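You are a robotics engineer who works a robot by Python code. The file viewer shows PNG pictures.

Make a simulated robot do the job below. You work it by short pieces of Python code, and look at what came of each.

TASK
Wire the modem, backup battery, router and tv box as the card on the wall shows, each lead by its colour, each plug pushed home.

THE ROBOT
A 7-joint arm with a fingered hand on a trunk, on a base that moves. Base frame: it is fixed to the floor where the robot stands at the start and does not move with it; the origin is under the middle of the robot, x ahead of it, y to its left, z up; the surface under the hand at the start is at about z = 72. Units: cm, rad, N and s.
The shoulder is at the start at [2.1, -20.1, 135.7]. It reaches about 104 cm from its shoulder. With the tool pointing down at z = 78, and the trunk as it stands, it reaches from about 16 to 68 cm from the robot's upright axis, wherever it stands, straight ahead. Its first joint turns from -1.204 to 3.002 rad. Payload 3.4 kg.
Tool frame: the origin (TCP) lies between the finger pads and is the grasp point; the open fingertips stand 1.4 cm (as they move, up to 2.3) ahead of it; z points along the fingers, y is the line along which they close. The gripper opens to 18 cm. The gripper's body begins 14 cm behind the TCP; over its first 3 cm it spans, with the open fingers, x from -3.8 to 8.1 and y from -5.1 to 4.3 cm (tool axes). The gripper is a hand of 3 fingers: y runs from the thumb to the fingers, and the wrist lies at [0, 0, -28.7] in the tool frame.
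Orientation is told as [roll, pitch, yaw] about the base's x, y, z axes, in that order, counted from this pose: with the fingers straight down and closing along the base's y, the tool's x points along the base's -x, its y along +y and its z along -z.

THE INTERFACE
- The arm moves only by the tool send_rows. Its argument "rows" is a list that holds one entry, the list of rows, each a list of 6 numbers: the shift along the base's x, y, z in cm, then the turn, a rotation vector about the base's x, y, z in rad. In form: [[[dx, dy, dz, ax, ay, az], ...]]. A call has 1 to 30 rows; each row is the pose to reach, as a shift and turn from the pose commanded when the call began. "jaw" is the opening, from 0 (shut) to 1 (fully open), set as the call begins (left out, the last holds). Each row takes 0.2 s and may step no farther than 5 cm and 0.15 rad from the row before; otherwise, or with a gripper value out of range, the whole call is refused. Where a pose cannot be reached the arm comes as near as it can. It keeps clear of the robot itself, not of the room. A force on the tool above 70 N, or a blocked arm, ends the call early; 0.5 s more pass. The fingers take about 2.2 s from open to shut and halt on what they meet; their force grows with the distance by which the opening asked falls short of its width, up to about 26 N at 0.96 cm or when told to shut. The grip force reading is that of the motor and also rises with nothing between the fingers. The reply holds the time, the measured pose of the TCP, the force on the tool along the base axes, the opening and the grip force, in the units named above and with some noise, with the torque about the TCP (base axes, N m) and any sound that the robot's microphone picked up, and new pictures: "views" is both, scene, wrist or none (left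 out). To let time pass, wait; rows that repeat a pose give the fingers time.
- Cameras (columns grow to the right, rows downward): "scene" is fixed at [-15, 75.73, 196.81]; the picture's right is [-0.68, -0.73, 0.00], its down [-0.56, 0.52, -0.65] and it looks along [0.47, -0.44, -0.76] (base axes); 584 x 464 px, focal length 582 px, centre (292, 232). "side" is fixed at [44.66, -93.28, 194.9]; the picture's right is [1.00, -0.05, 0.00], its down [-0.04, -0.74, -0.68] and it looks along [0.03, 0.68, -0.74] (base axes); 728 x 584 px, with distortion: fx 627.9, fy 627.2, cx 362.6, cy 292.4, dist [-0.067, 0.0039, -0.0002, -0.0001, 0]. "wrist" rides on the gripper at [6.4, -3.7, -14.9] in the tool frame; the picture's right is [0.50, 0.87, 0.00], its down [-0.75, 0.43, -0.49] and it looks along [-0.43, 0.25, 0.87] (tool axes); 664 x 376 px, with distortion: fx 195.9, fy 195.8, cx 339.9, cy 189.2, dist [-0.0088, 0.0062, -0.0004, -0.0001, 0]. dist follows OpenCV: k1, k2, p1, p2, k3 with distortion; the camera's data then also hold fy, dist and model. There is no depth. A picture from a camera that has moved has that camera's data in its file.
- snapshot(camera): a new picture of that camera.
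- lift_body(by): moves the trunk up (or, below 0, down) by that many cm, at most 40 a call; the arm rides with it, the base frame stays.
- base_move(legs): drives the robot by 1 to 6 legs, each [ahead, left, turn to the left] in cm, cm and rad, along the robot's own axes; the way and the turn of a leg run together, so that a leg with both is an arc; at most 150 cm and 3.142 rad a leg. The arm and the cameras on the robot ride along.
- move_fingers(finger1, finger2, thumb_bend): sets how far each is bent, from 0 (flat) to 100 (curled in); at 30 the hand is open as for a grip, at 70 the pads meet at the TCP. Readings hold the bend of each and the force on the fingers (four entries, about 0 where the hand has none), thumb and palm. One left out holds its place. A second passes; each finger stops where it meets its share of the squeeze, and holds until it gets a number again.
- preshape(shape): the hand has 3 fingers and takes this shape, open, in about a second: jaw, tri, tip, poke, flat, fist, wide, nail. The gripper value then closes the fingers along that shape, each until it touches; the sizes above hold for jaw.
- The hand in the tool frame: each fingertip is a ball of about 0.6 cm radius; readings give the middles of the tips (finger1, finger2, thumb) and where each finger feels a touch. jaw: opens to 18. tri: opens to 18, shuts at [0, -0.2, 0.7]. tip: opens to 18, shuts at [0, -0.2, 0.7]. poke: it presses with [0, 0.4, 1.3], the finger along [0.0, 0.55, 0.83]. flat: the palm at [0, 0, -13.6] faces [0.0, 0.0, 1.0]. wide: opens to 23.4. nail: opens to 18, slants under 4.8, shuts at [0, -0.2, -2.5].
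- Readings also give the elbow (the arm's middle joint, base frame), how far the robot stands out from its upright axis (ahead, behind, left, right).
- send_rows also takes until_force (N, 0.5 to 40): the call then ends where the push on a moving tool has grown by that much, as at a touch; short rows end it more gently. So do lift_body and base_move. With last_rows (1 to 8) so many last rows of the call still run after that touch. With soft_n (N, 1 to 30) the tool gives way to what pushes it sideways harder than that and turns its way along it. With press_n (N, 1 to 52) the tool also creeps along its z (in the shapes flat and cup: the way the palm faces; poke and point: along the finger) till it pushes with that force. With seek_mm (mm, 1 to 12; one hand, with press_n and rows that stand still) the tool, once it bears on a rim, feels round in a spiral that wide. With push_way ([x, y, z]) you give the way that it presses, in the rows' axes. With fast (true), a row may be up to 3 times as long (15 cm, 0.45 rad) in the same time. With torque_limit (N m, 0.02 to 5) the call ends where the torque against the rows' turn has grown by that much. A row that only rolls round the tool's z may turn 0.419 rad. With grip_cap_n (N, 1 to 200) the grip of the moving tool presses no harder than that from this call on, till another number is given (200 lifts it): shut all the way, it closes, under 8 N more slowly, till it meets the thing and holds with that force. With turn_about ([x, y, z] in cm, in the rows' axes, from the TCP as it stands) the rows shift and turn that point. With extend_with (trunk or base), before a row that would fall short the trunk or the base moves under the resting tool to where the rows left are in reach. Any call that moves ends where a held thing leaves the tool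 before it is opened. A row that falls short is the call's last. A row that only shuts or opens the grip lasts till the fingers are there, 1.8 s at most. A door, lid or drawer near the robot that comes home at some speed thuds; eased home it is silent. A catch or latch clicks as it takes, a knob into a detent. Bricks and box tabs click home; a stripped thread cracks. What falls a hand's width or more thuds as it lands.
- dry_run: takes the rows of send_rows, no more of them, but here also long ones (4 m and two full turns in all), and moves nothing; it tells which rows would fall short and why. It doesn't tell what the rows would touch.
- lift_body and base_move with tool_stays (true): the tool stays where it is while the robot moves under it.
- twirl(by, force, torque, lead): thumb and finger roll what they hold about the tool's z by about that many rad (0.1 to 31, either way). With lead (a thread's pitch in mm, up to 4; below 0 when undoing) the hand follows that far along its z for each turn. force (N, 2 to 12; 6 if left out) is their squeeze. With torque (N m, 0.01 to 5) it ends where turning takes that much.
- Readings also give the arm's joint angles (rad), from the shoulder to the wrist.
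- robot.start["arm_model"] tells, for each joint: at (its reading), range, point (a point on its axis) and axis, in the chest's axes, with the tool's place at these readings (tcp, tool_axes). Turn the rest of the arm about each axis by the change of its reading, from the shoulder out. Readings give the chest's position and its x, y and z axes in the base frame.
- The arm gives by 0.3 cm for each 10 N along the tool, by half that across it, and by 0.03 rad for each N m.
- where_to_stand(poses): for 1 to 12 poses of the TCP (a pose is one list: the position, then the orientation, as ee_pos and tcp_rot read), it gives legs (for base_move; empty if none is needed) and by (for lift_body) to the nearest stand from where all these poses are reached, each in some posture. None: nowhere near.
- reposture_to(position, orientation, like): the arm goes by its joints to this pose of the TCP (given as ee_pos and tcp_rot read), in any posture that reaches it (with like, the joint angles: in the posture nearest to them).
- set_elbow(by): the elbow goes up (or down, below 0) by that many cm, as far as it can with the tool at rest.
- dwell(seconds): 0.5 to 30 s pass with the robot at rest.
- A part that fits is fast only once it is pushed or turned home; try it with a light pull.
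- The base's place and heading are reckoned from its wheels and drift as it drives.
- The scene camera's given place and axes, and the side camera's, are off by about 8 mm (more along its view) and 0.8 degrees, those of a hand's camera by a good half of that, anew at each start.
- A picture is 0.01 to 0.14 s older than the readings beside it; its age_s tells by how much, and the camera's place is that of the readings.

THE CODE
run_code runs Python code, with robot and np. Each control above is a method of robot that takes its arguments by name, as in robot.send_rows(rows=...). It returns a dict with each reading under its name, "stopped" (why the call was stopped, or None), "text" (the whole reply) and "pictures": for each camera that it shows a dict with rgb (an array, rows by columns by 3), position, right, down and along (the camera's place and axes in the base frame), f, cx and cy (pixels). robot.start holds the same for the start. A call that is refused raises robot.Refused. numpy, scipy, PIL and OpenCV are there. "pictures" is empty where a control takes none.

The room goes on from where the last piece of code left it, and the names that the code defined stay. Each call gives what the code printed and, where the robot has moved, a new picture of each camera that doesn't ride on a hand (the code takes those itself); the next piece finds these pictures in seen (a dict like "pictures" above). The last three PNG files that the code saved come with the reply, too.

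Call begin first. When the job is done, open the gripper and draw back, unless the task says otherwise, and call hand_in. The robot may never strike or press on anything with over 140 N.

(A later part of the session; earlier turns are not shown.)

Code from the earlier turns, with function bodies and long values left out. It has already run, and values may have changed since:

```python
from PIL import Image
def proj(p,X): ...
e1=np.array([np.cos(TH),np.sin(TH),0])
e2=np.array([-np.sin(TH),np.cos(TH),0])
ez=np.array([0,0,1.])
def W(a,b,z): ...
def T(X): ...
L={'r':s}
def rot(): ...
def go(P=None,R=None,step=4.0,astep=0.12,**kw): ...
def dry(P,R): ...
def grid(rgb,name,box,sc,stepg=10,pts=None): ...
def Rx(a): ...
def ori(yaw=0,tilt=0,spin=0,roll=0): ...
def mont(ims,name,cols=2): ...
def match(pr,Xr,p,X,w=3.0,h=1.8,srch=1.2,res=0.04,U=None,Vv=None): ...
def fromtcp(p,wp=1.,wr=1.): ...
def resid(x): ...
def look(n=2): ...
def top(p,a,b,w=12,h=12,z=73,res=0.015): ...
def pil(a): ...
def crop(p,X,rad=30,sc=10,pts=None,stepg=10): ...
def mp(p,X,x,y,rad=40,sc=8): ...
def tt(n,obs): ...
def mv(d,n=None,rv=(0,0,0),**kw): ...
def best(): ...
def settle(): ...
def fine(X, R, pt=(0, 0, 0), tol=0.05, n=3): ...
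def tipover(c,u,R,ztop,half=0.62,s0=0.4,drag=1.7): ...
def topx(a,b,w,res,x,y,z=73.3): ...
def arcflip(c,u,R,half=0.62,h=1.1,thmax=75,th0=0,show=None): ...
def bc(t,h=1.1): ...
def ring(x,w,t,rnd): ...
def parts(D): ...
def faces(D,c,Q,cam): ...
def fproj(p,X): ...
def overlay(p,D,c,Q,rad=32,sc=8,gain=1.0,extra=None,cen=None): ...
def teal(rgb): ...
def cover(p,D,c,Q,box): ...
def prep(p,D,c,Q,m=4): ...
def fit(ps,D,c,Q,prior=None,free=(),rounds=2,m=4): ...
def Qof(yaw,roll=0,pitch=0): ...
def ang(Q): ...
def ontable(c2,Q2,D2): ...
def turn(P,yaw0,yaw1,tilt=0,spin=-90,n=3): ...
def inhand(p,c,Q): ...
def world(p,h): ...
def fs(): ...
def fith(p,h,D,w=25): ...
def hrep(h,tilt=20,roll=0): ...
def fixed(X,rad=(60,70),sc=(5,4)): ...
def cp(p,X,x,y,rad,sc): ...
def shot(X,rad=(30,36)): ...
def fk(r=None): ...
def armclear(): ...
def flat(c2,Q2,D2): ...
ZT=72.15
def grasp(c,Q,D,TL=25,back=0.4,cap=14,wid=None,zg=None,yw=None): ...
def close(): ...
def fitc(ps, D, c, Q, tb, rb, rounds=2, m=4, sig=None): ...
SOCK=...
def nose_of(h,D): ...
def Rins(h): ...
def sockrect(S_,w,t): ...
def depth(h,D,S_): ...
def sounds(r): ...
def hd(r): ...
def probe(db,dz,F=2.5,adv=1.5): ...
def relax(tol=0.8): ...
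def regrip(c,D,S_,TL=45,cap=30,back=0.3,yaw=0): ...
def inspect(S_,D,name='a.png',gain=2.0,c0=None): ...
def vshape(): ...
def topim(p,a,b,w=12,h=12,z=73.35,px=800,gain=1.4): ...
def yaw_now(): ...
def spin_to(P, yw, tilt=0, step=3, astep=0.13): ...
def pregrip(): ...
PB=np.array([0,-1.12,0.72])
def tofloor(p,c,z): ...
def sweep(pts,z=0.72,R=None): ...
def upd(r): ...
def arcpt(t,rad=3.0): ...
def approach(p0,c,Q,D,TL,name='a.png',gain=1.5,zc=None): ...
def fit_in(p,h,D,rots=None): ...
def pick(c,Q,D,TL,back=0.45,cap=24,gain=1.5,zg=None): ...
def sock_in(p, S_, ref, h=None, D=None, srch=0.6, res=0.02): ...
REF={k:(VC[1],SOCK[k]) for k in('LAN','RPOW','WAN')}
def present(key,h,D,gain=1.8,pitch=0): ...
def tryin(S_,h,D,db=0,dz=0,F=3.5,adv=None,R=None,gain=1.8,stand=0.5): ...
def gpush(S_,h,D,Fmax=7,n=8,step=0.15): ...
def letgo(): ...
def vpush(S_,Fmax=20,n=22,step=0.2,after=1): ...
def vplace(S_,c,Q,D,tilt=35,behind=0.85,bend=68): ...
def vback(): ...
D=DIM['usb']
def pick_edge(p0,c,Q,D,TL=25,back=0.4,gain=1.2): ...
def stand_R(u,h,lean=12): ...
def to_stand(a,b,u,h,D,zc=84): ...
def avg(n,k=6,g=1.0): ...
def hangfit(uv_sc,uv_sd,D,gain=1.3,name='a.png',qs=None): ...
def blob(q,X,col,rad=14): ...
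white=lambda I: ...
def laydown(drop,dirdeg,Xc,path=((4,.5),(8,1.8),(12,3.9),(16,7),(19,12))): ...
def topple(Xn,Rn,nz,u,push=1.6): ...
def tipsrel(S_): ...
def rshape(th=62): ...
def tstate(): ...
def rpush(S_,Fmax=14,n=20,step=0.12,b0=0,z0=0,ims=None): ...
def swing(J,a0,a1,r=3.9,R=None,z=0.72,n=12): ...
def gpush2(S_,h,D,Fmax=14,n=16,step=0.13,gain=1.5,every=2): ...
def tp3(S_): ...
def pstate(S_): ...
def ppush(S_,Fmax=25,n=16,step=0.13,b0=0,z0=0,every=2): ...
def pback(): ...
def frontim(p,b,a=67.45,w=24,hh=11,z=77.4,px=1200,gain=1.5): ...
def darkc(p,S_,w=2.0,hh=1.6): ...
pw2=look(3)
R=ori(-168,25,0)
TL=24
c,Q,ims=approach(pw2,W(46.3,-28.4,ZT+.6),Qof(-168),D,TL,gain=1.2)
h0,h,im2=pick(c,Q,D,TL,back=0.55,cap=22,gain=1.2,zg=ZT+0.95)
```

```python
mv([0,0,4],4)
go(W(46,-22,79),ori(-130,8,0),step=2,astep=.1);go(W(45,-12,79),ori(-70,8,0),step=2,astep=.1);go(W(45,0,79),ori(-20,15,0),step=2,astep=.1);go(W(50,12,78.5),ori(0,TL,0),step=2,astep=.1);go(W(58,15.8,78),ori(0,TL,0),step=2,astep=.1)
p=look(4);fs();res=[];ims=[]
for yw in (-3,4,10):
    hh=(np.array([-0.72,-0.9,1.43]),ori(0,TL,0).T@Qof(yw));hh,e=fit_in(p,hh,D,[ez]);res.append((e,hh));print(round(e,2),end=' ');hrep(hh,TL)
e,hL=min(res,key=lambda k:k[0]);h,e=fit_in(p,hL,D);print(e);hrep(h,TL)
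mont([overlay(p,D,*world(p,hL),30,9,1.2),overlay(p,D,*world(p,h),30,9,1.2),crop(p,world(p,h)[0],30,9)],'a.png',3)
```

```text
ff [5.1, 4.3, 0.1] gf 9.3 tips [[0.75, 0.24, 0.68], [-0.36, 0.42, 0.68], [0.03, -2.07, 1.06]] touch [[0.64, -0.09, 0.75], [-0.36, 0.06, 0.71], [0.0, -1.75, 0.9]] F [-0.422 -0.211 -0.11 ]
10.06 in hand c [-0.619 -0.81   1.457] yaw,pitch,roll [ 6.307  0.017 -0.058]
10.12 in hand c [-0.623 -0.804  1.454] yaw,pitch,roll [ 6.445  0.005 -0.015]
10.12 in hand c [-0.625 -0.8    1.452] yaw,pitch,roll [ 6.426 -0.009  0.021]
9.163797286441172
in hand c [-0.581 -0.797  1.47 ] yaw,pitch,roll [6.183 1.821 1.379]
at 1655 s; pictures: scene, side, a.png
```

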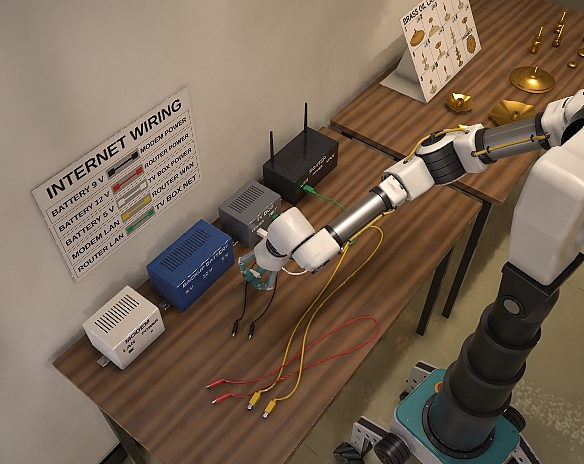

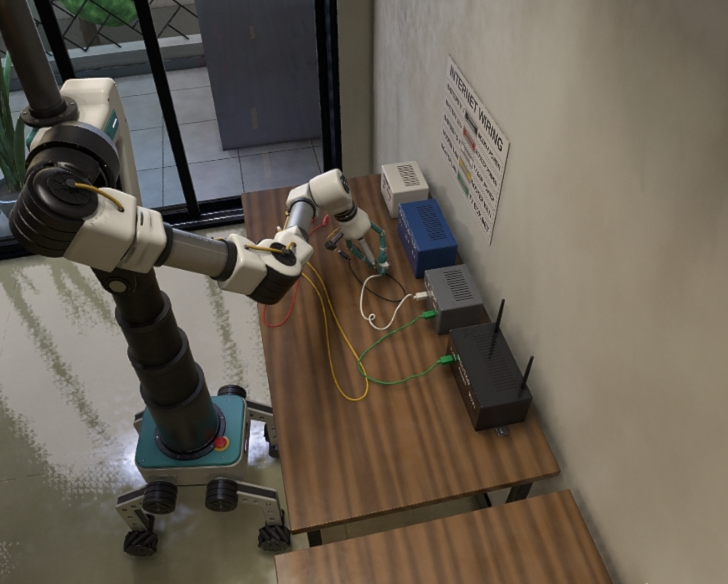

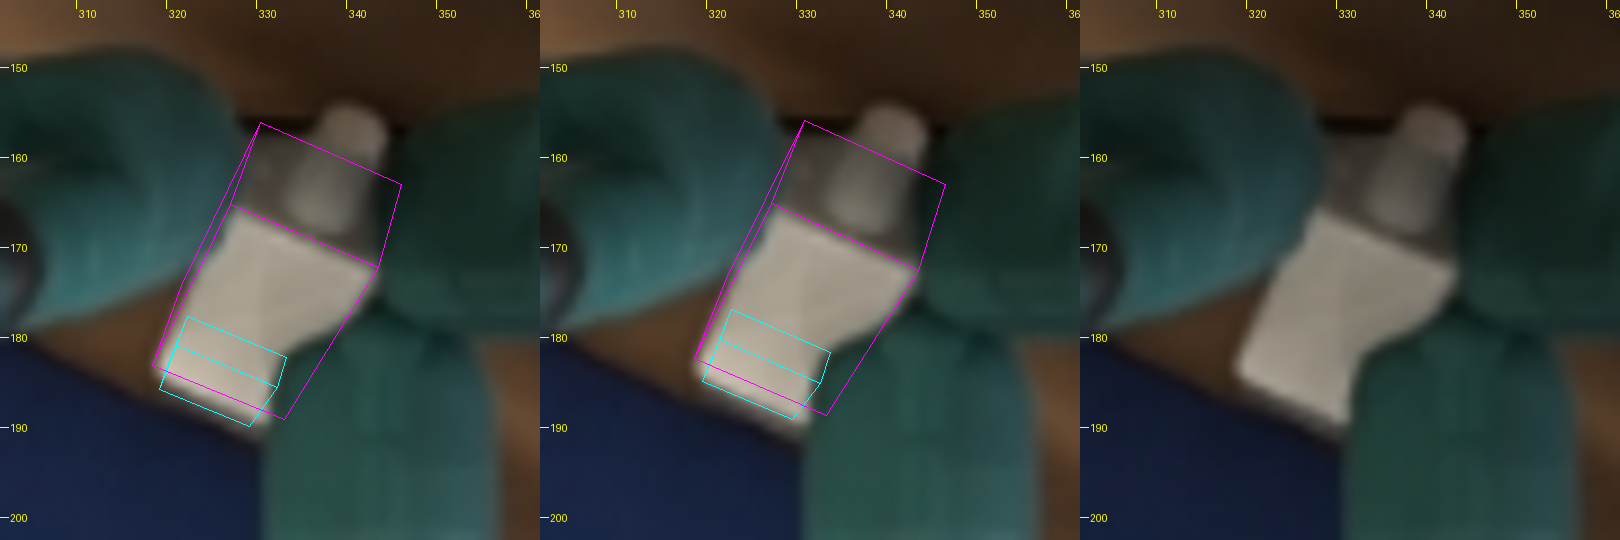

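```python
D2=dict(D,nl=0.02,L=2.8)
hh,e=fit_in(p,(np.array([-0.66,-0.81,1.44]),hL[1]),D2,[ez]);hrep(hh,TL);print(e);h2,e=fit_in(p,hh,D2);hrep(h2,TL);print(e)
h=hh
def present2(key,h,D,gain=1.5,pitch=0):
    S_=SOCK[key];R=Qof(0,0,pitch)@h[1].T;nz=nose_of(h,D)
    go(S_-e1*3.5-R@nz,R,step=1.5,astep=.1);fine(S_-e1*1.6,R,nz,n=2);armclear();p=look(3);fs()
    c,Q=world(p,h);S2,sc_=sock_in(p,S_,REF[key],h,D);print('nose',T(p['Pt']+p['Rt']@nz-S_),'socket seen off by',T(S2-S_),round(sc_,2),'tilt',np.degrees(np.arcsin(T(R[:,2])[0])))
    return S2,R,p,[overlay(p,D,c,Q,30,8,gain,[sockrect(S2,D['nw']+.2,D['nt']+.2)],S_-e1*2)]
S2,R,p,ims=present2('5V',h,D)
d,im=tryin(S2,h,D,R=R,gain=1.5)
p=look(2);c,Q=world(p,h)
mont(ims+[im,overlay(p,D,c,Q,30,8,1.5,[sockrect(S2,D['nw']+.2,D['nt']+.2)],S2-e1*2)],'a.png',3)
```

```text
in hand c [-0.672 -0.813  1.436] yaw,pitch,roll [ 6.306  0.017 -0.058]
11.510447359902056
in hand c [-0.711 -0.76   1.408] yaw,pitch,roll [ 6.827 -3.443  3.647]
9.201140786307539
arm clear: table 23.4 wall 27.1 elbow [ 28.456  -8.587 113.741]
ff [5.0, 4.3, 0.0] gf 9.1 tips [[0.75, 0.24, 0.68], [-0.36, 0.42, 0.68], [0.03, -2.07, 1.06]] touch [[0.67, -0.15, 0.82], [-0.4, 0.02, 0.72], [0.03, -1.63, 0.81]] F [ 0.407 -0.466 -0.56 ]
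nose [-1.615  0.042 -0.035] socket seen off by [0.   0.12 0.  ] 0.98 tilt 23.862466495283314
(0, 0) stopped nose [0.068 0.066 0.125] F [-1.474  0.458  0.   ] [4.9, 4.8]
at 1668 s; pictures: scene, side, a.png
```

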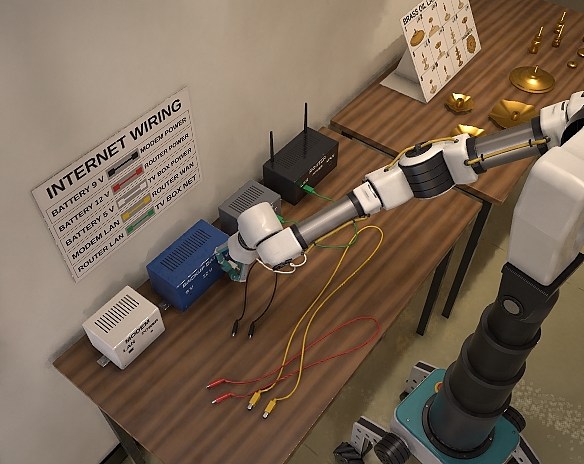

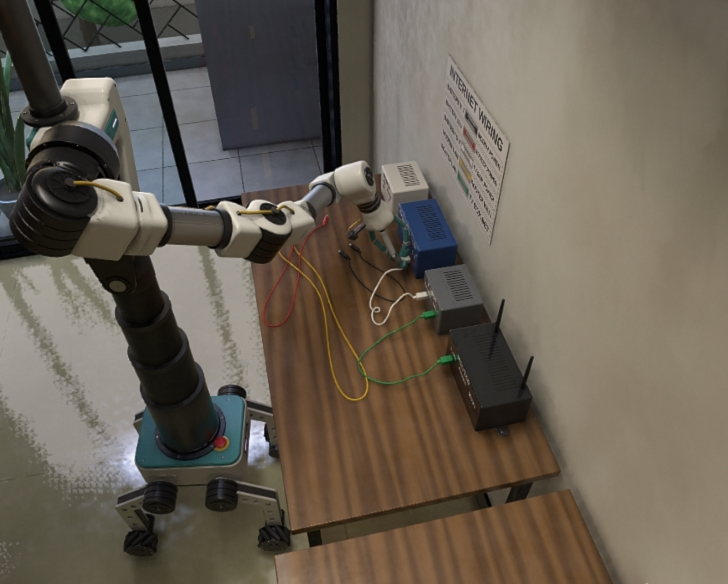

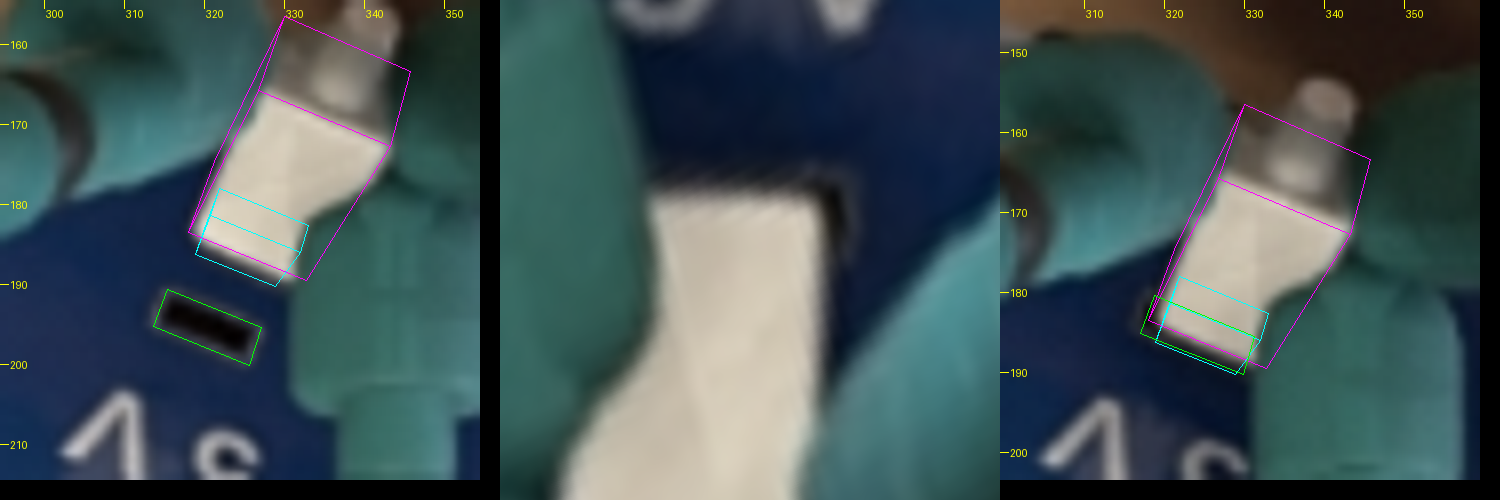

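```python
d,im=tryin(S2,h,D,db=-0.14,dz=-0.06,R=R,gain=1.5)
p=look(2);c,Q=world(p,h)
mont([im,overlay(p,D,c,Q,30,8,1.5,[sockrect(S2,D['nw']+.2,D['nt']+.2)],S2-e1*2)],'a.png',3)
```

```text
(-0.14, -0.06) stopped nose [ 0.208 -0.158 -0.092] F [-1.104 -0.398 -0.03 ] [4.8, 4.5]
at 1678 s; pictures: scene, side, a.png
```

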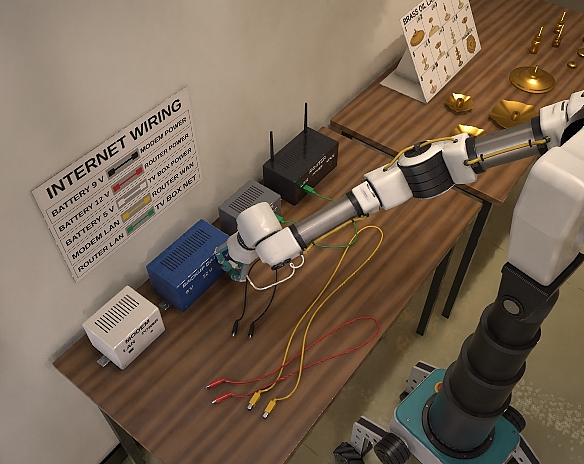

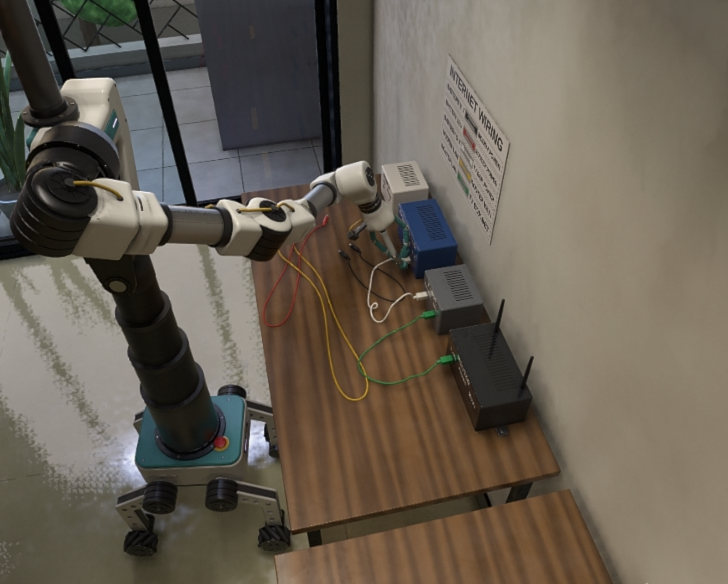

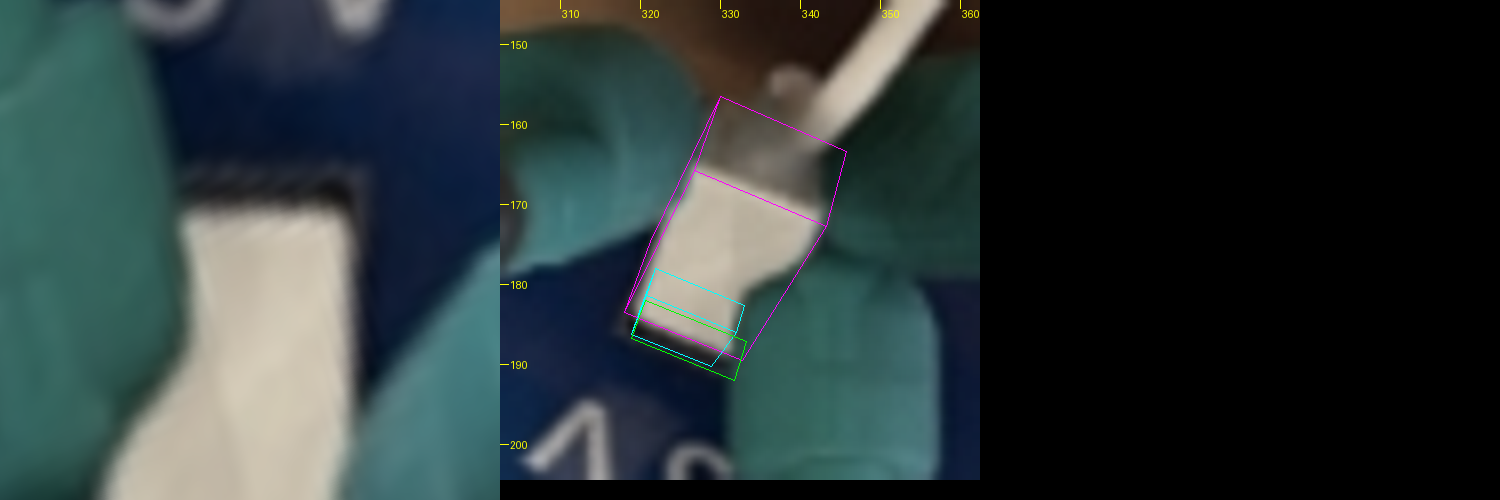

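```python
def wiggle(amp=0.17):
    out=[]
    for dv,nm in((e2,1),(ez,2)):
        Fs=[]
        for s in (1,-2,1):
            mv(dv*amp*s,2);r=upd(robot.dwell(seconds=0.7));Fs.append(T(r['mean force']))
        print('bz'[nm-1],np.round(Fs,1).tolist());out.append(Fs[1][nm]-Fs[0][nm])
    print('side stiffness',np.round(out,2));return out
ims=gpush2(S2,h,D,4.0,n=4,step=0.1)
relax(0.7);print(depth(h,D,S2));wiggle();print(depth(h,D,S2))
p=look(2);mont(ims+[overlay(p,D,*world(p,h),26,7,1.5,[sockrect(S2,D['nw']+.2,D['nt']+.2)],S2-e1*2)]+fixed(S2-e1*3,(30,30),(6,6)),'a.png',4)
```

```text
nose [ 0.24 -0.14 -0.12] F [-2.8 -0.9 -0.3] ff [4.6, 4.6] 9.0 t2 [-0.26, -0.12, 0.87] None
nose [ 0.27 -0.11 -0.05] F [-3.7 -0.7 -0.3] ff [4.8, 4.8] 9.5 t2 [-0.32, 0.0, 0.77] None
nose [ 0.38 -0.17 -0.08] F [-5.2 -1.3  0.1] ff [4.6, 4.8] 9.8 t2 [-0.22, -0.14, 0.82] None
relaxed [ 0.119  0.101 -0.35 ]
[ 0.212 -0.239 -0.137]
b [[-0.8, -0.8, -0.1], [-1.3, 0.9, 0.2], [-0.6, -0.6, -0.5]]
z [[0.1, -0.3, -1.2], [-0.9, 0.2, 0.4], [-1.3, -0.1, -0.3]]
side stiffness [1.7  1.65]
[ 0.294 -0.209 -0.034]
at 1697 s; pictures: scene, side, a.png
```

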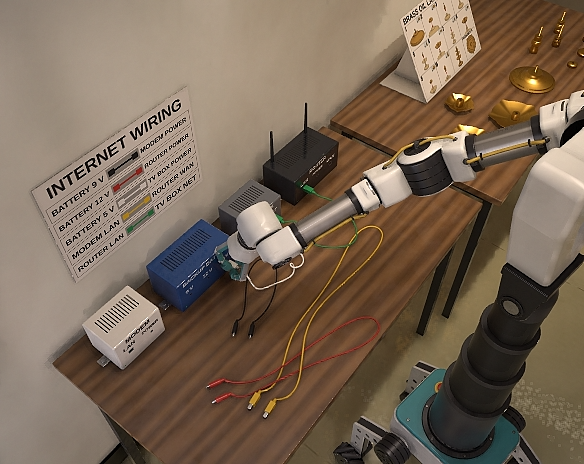

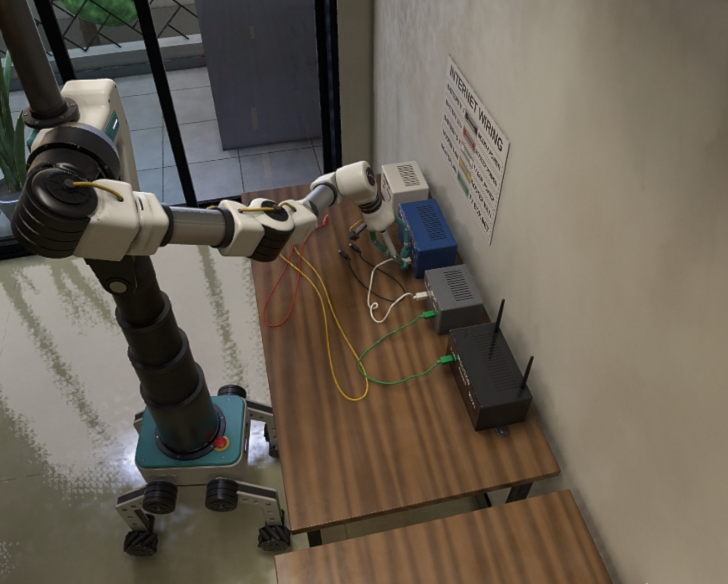

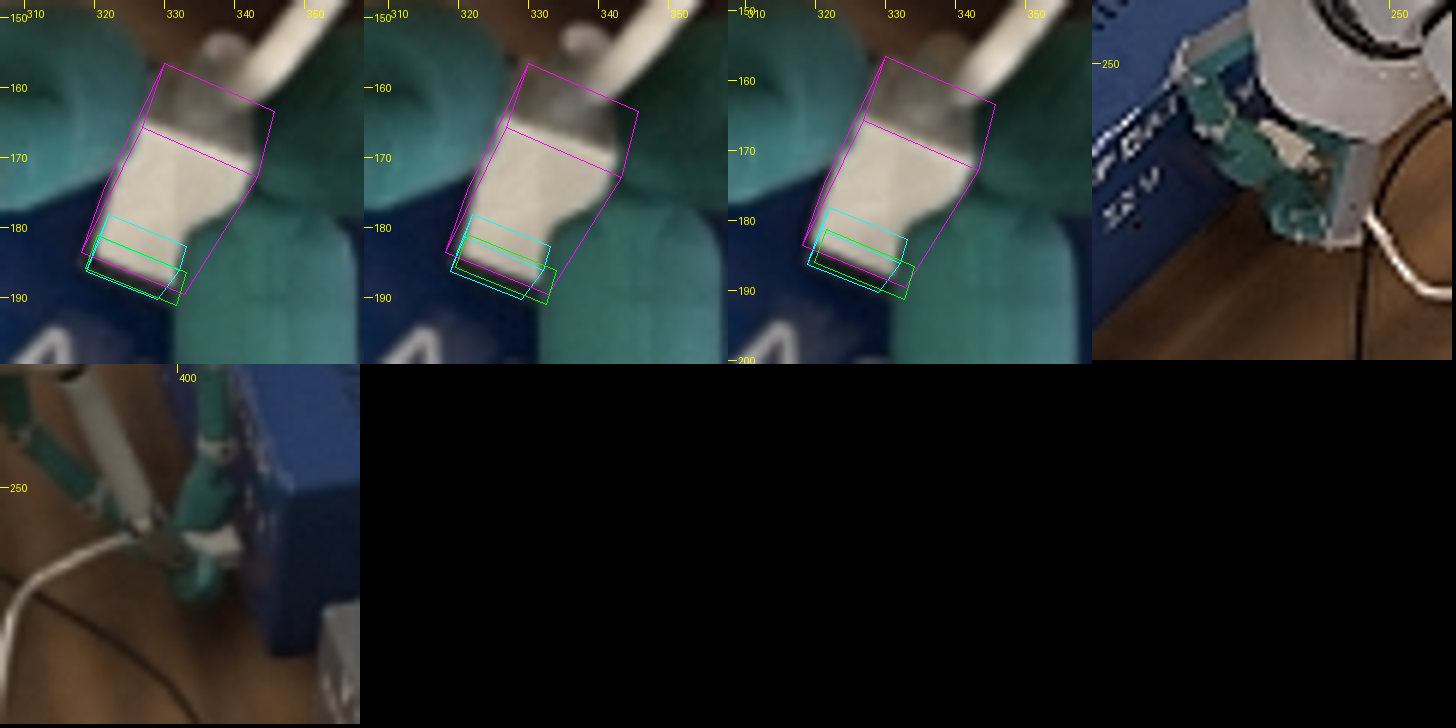

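```python
def gapnow(key,h,D,n=2):
    p=look(n);S3,sc_=sock_in(p,SOCK[key],REF[key],h,D);Df=dict(D,nl=0.02,L=D['L']+0.05)
    c,Q=world(p,h);o=np.array(p['position']);c=o+(c-o)*(S3[2]-o[2])/(c[2]-o[2])
    c,Q,e=fitc([p],Df,c,Qof(ang(Q)[0]),[e1,e2],[ez],rounds=1);fr=T(c+Q[:,0]*Df['L']/2-S3);return np.round([-fr[0],fr[1],ang(Q)[0],e],2),p
for k in range(4):
    r=mv(e1*0.1,2);F=T(upd(robot.dwell(seconds=.5))['mean force'])
    if -F[0]>3: break
print(F,gapnow('5V',h,D)[0]);nzw=lambda:list(map(float,rot()@nose_of(h,D)))
for ax,nm in((e1,'roll'),(e2,'pitch'),(ez,'yaw')):
    for s in (1,-2,1):
        mv([0,0,0],3,rv=ax*np.radians(3.5)*s,turn_about=nzw());r=upd(robot.dwell(seconds=.5));print(nm,s,np.round(T(r['mean force']),1),np.round(depth(h,D,S2),2),r['finger forces'][:2])
    g,p=gapnow('5V',h,D);print(g)
mont([overlay(p,D,*world(p,h),26,9,1.5,[sockrect(S2,D['nw']+.2,D['nt']+.2)],S2-e1*2)]+fixed(S2-e1*3,(30,30),(8,8)),'a.png',4)
```

```text
[-3.313 -0.382 -0.37 ] [ 0.7  -0.04  4.52 10.43]
roll 1 [-2.8  0.  -0.5] [ 0.33 -0.21  0.05] [4.7, 4.5]
** EXTRA {'out of reach, approached as far as the arm can': 'row 3 (row 3: joint 2 at its end (1 is at the shoulder); short by 0.1 cm and 0.052 rad)'}
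roll -2 [-2.6 -0.2 -0.6] [ 0.4  -0.27 -0.04] [4.8, 4.4]
roll 1 [-2.2 -0.  -0.2] [ 0.47 -0.3   0.02] [4.6, 4.5]
[ 0.63 -0.09  3.77  9.25]
pitch 1 [-2.3 -0.6 -0.3] [ 0.43 -0.19  0.01] [4.9, 4.3]
pitch -2 [-3.  -0.4  0.3] [ 0.41 -0.27 -0.1 ] [4.7, 4.6]
pitch 1 [-1.8 -1.   0.3] [ 0.31 -0.15  0.06] [4.6, 3.9]
[ 0.71 -0.08  2.74  8.15]
yaw 1 [-1.  -0.  -0.2] [ 0.46 -0.18  0.06] [4.8, 4.4]
yaw -2 [-2.4 -0.2 -0.2] [ 0.35 -0.27  0.02] [4.5, 4.1]
yaw 1 [-1.6  0.  -0.1] [ 0.41 -0.23  0.02] [4.8, 4.5]
[ 0.67 -0.1   2.79  9.5 ]
at 1718 s; pictures: scene, side, a.png
```

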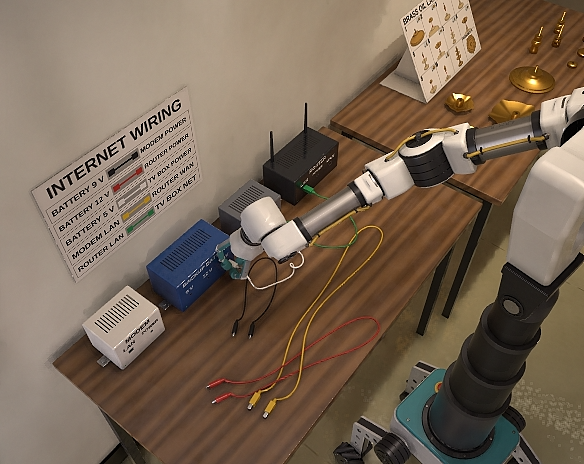

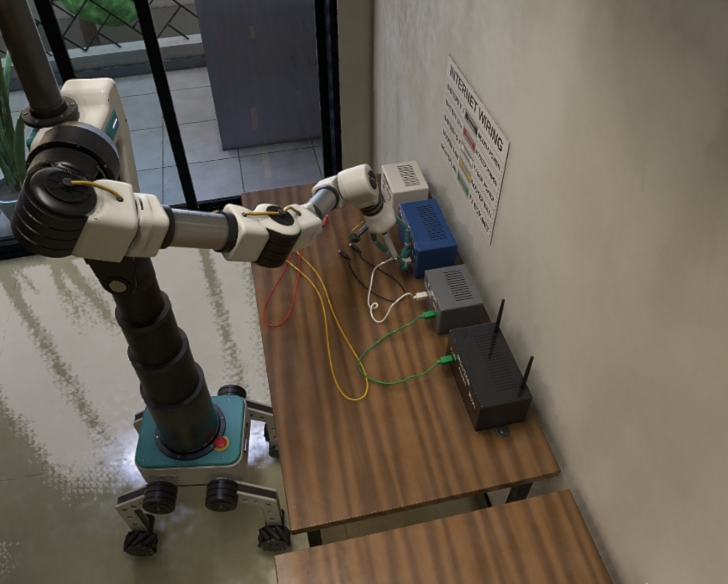

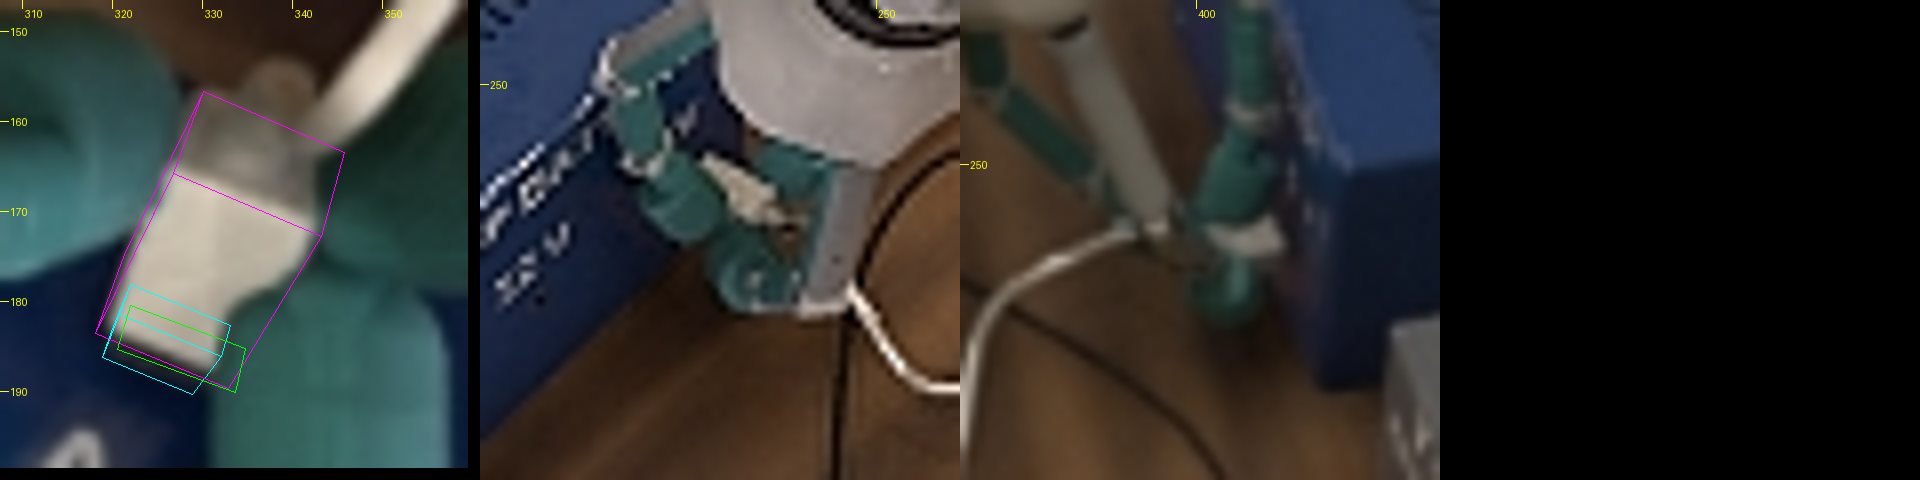

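```python
S_=SOCK['5V']
for k in range(3):
    r=mv(e1*0.1,2);F=T(upd(robot.dwell(seconds=.5))['mean force'])
    if -F[0]>3.5: break
relax(0.9);upd(robot.move_fingers(thumb_bend=60,finger1=68,finger2=69));settle();fs()
ims=fixed(S_-e1*4,(36,42),(5,4.3))
mv(e2*0.2,1);mv(-rot()[:,2]*1.5-e1*0.1,4);settle();ims+=fixed(S_-e1*4,(36,42),(5,4.3))
p=look(2);ims.append(crop(dict(p,rgb=p['rgb']*1.4),S_-e1*4,60,3))
mont(ims,'a.png',3)
```

```text
relaxed [0.454 0.338 0.01 ]
ff [0.0, 0.0, 0.0] gf 0.0 tips [[1.03, 0.61, 0.72], [-0.85, 0.42, 0.67], [0.01, -2.96, 0.81]] touch None F [ 0.122  0.06  -0.34 ]
at 1728 s; pictures: scene, side, a.png
```

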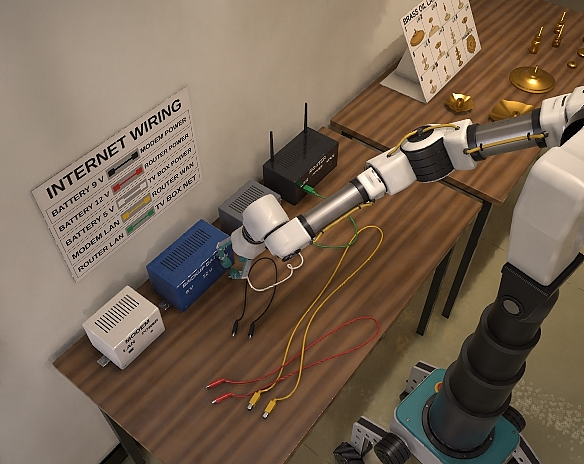

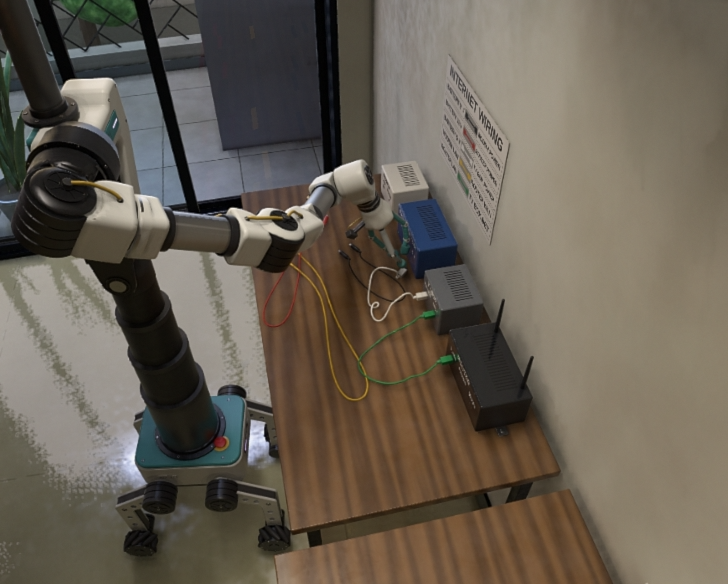

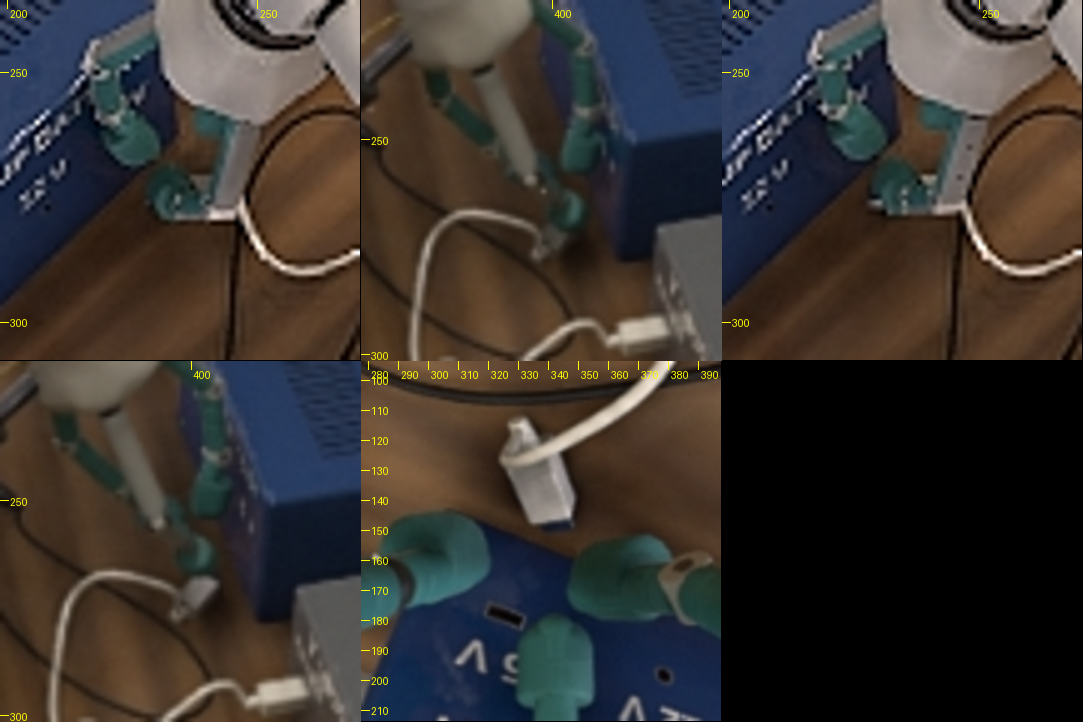

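```python
mv(W(-1.5,0,4),4);upd(robot.preshape(shape='jaw'));upd(robot.move_fingers(finger1=50,finger2=50,thumb_bend=50))
go(W(59,14,82),ori(0,15,-30));pw2=look(3)
mont([topim(pw2,58,11,22,22,ZT+1.2,700,1.4)]+fixed(W(58,10,ZT+1),(40,46),(7,6)),'a.png',3)
```

```text
at 1734 s; pictures: scene, side
```

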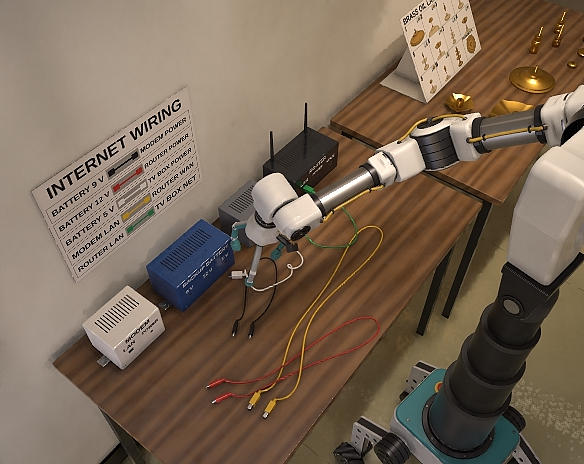

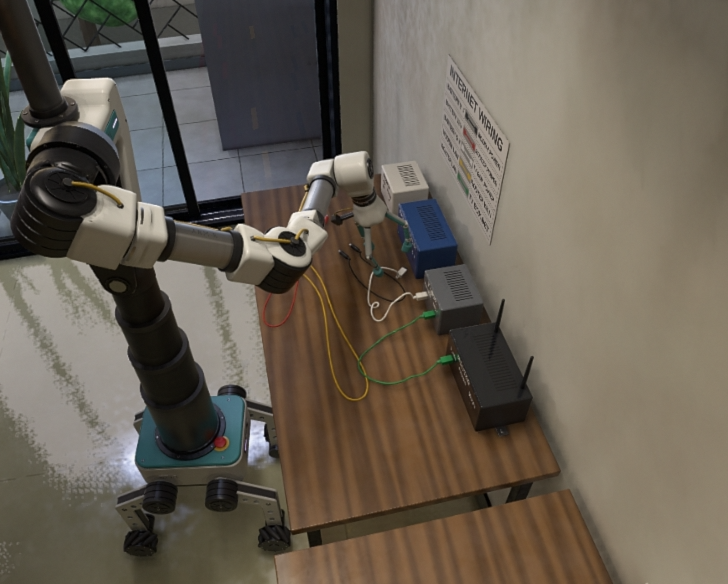

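```python
_mont=mont
def mont(ims,name,cols=2):
    _mont(ims,name,cols);im=Image.open(name)
    if max(im.size)>1900: k=1900/max(im.size);im.resize((int(im.width*k),int(im.height*k)),Image.LANCZOS).save(name)
topim(pw2,58,11,22,22,ZT+1.2,900,1.4).save('a.png');mont(fixed(W(58,10,ZT+1),(40,46),(8,7)),'b.png',2)
```

```text
at 1734 s; pictures: a.png, b.png
```

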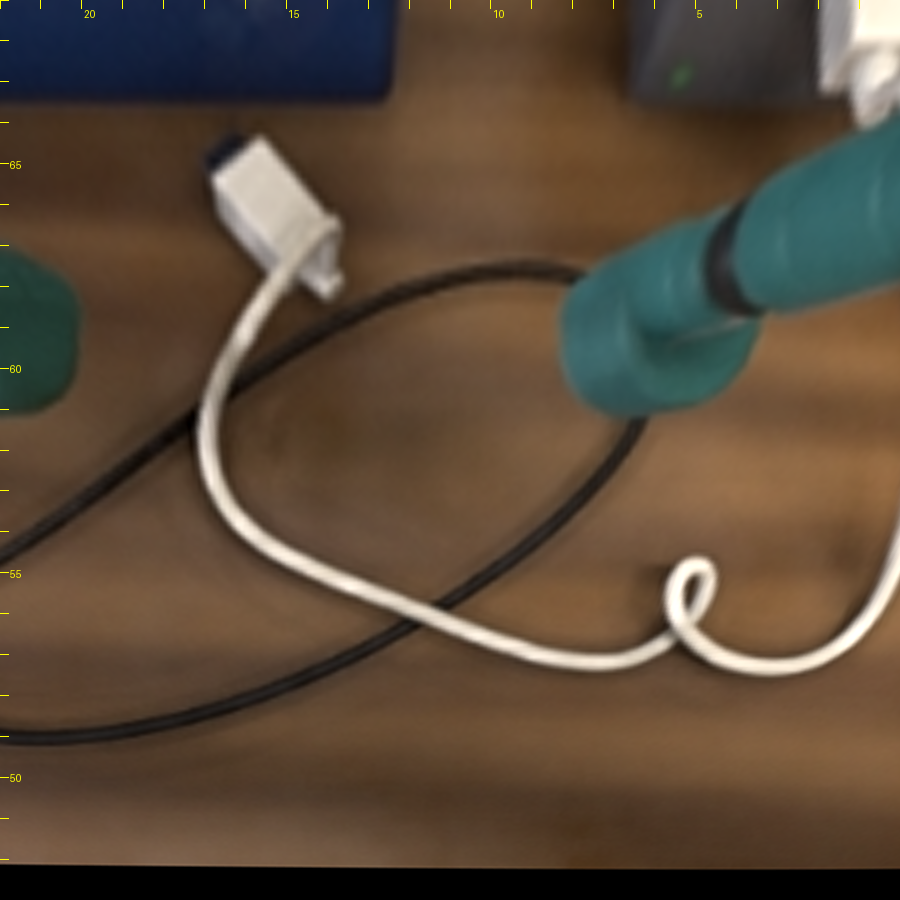

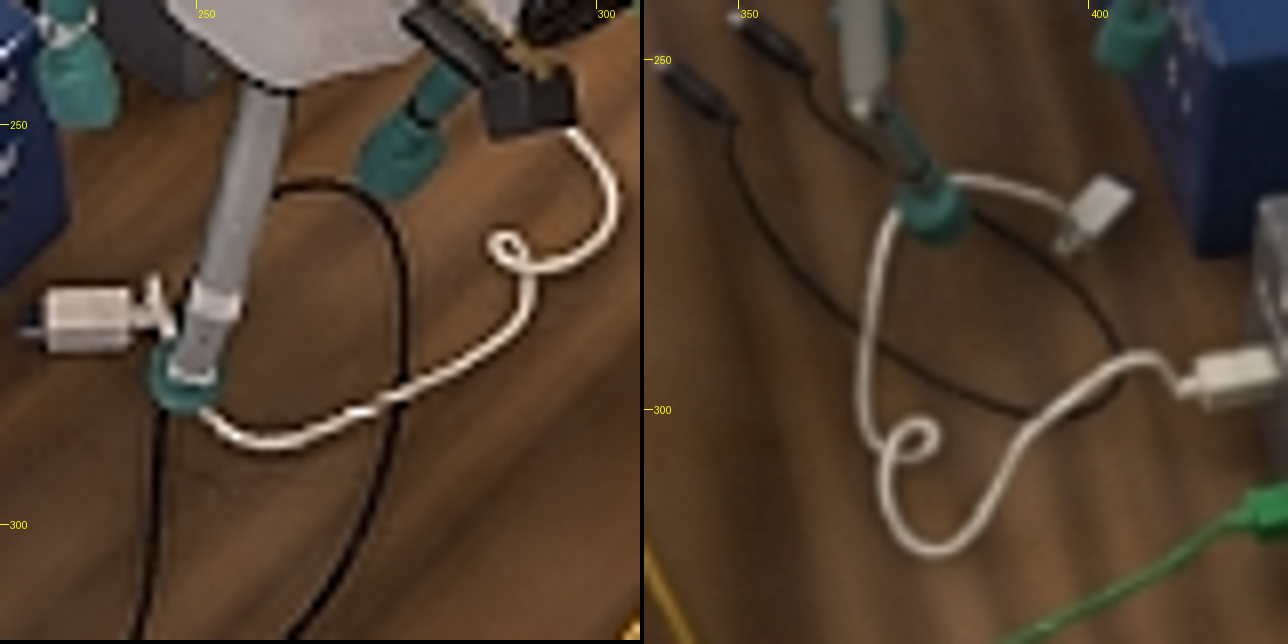

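```python
go(W(60,17,80.5),ori(45,15,-30));pw3=look(3)
ims=[]
for roll,zc in((0,.6),(90,.775)):
    c,Q,e=fitc([pw2,pw3],D,W(64.1,15.5,ZT+zc),Qof(40,roll),[e1,e2],[ez]);print(roll,T(c),ang(Q),e)
    ims+=[overlay(q,D,c,Q,26,8,1.4) for q in (pw2,pw3)]
mont(ims+[crop(dict(q,rgb=q['rgb']*1.4),c,26,8) for q in (pw2,pw3)],'a.png',2)
```

```text
0 [64.181 15.334 72.75 ] [39.866  0.     0.   ] 15.88078482785617
90 [64.01  15.311 72.925] [38.459 -0.    90.   ] 17.83254664179155
at 1737 s; pictures: scene, side, a.png
```

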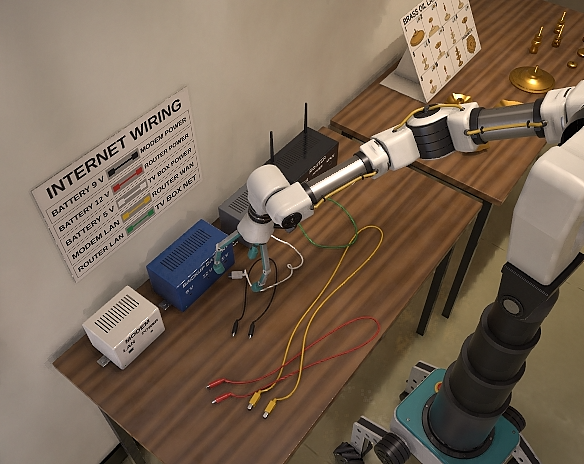

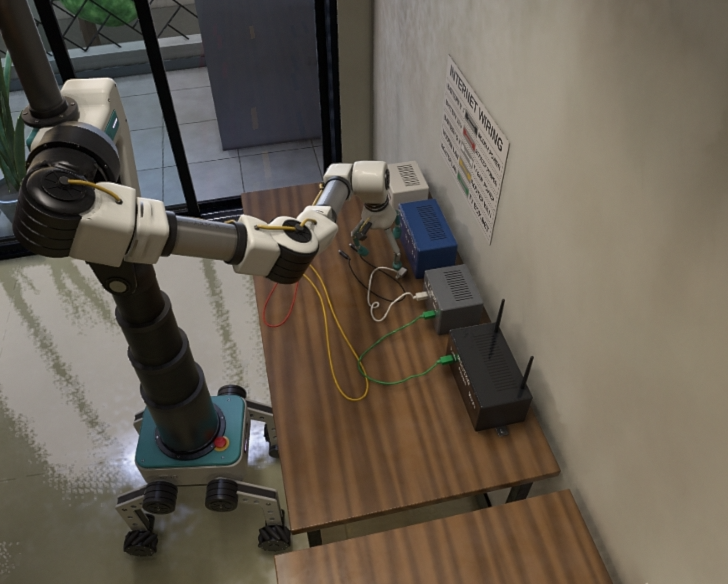

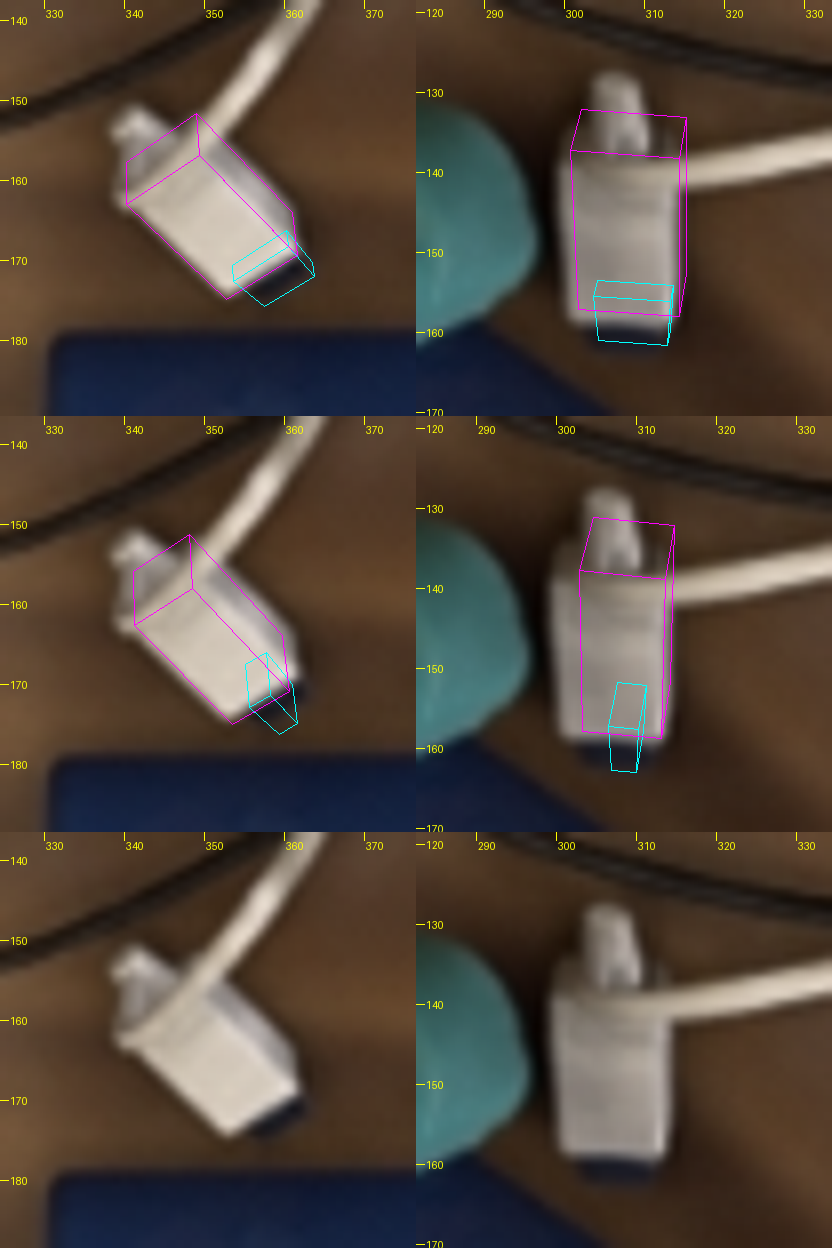

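```python
go(W(50,5,90),ori(10,5,-30));go(W(38,-12,95),ori(0,0,-30))
qs=avg('scene',6);qd=avg('side',6)
grid(np.clip(qs['rgb']*1.6,0,255),'a.png',(40,330,440,464),4,20)
grid(np.clip(qd['rgb']*1.6,0,255),'b.png',(100,360,340,584),4,20)
print(L['r']['stands out'],L['r']['robot x, y, heading'])
for a_,b_ in ((28,57),(31,54)): print(proj(qs,np.array([W(a_,b_,z) for z in (68,55,40,20)])))
```

```text
[47.9, 25.6, 23.9, 47.7] [0.04, 0.11, 0.002]
[[236.398 508.113]
 [240.632 524.598]
 [244.781 540.752]
 [249.371 558.626]]
[[234.966 486.841]
 [239.22  504.577]
 [243.403 522.013]
 [248.047 541.374]]
at 1741 s; pictures: scene, side, a.png, b.png
```

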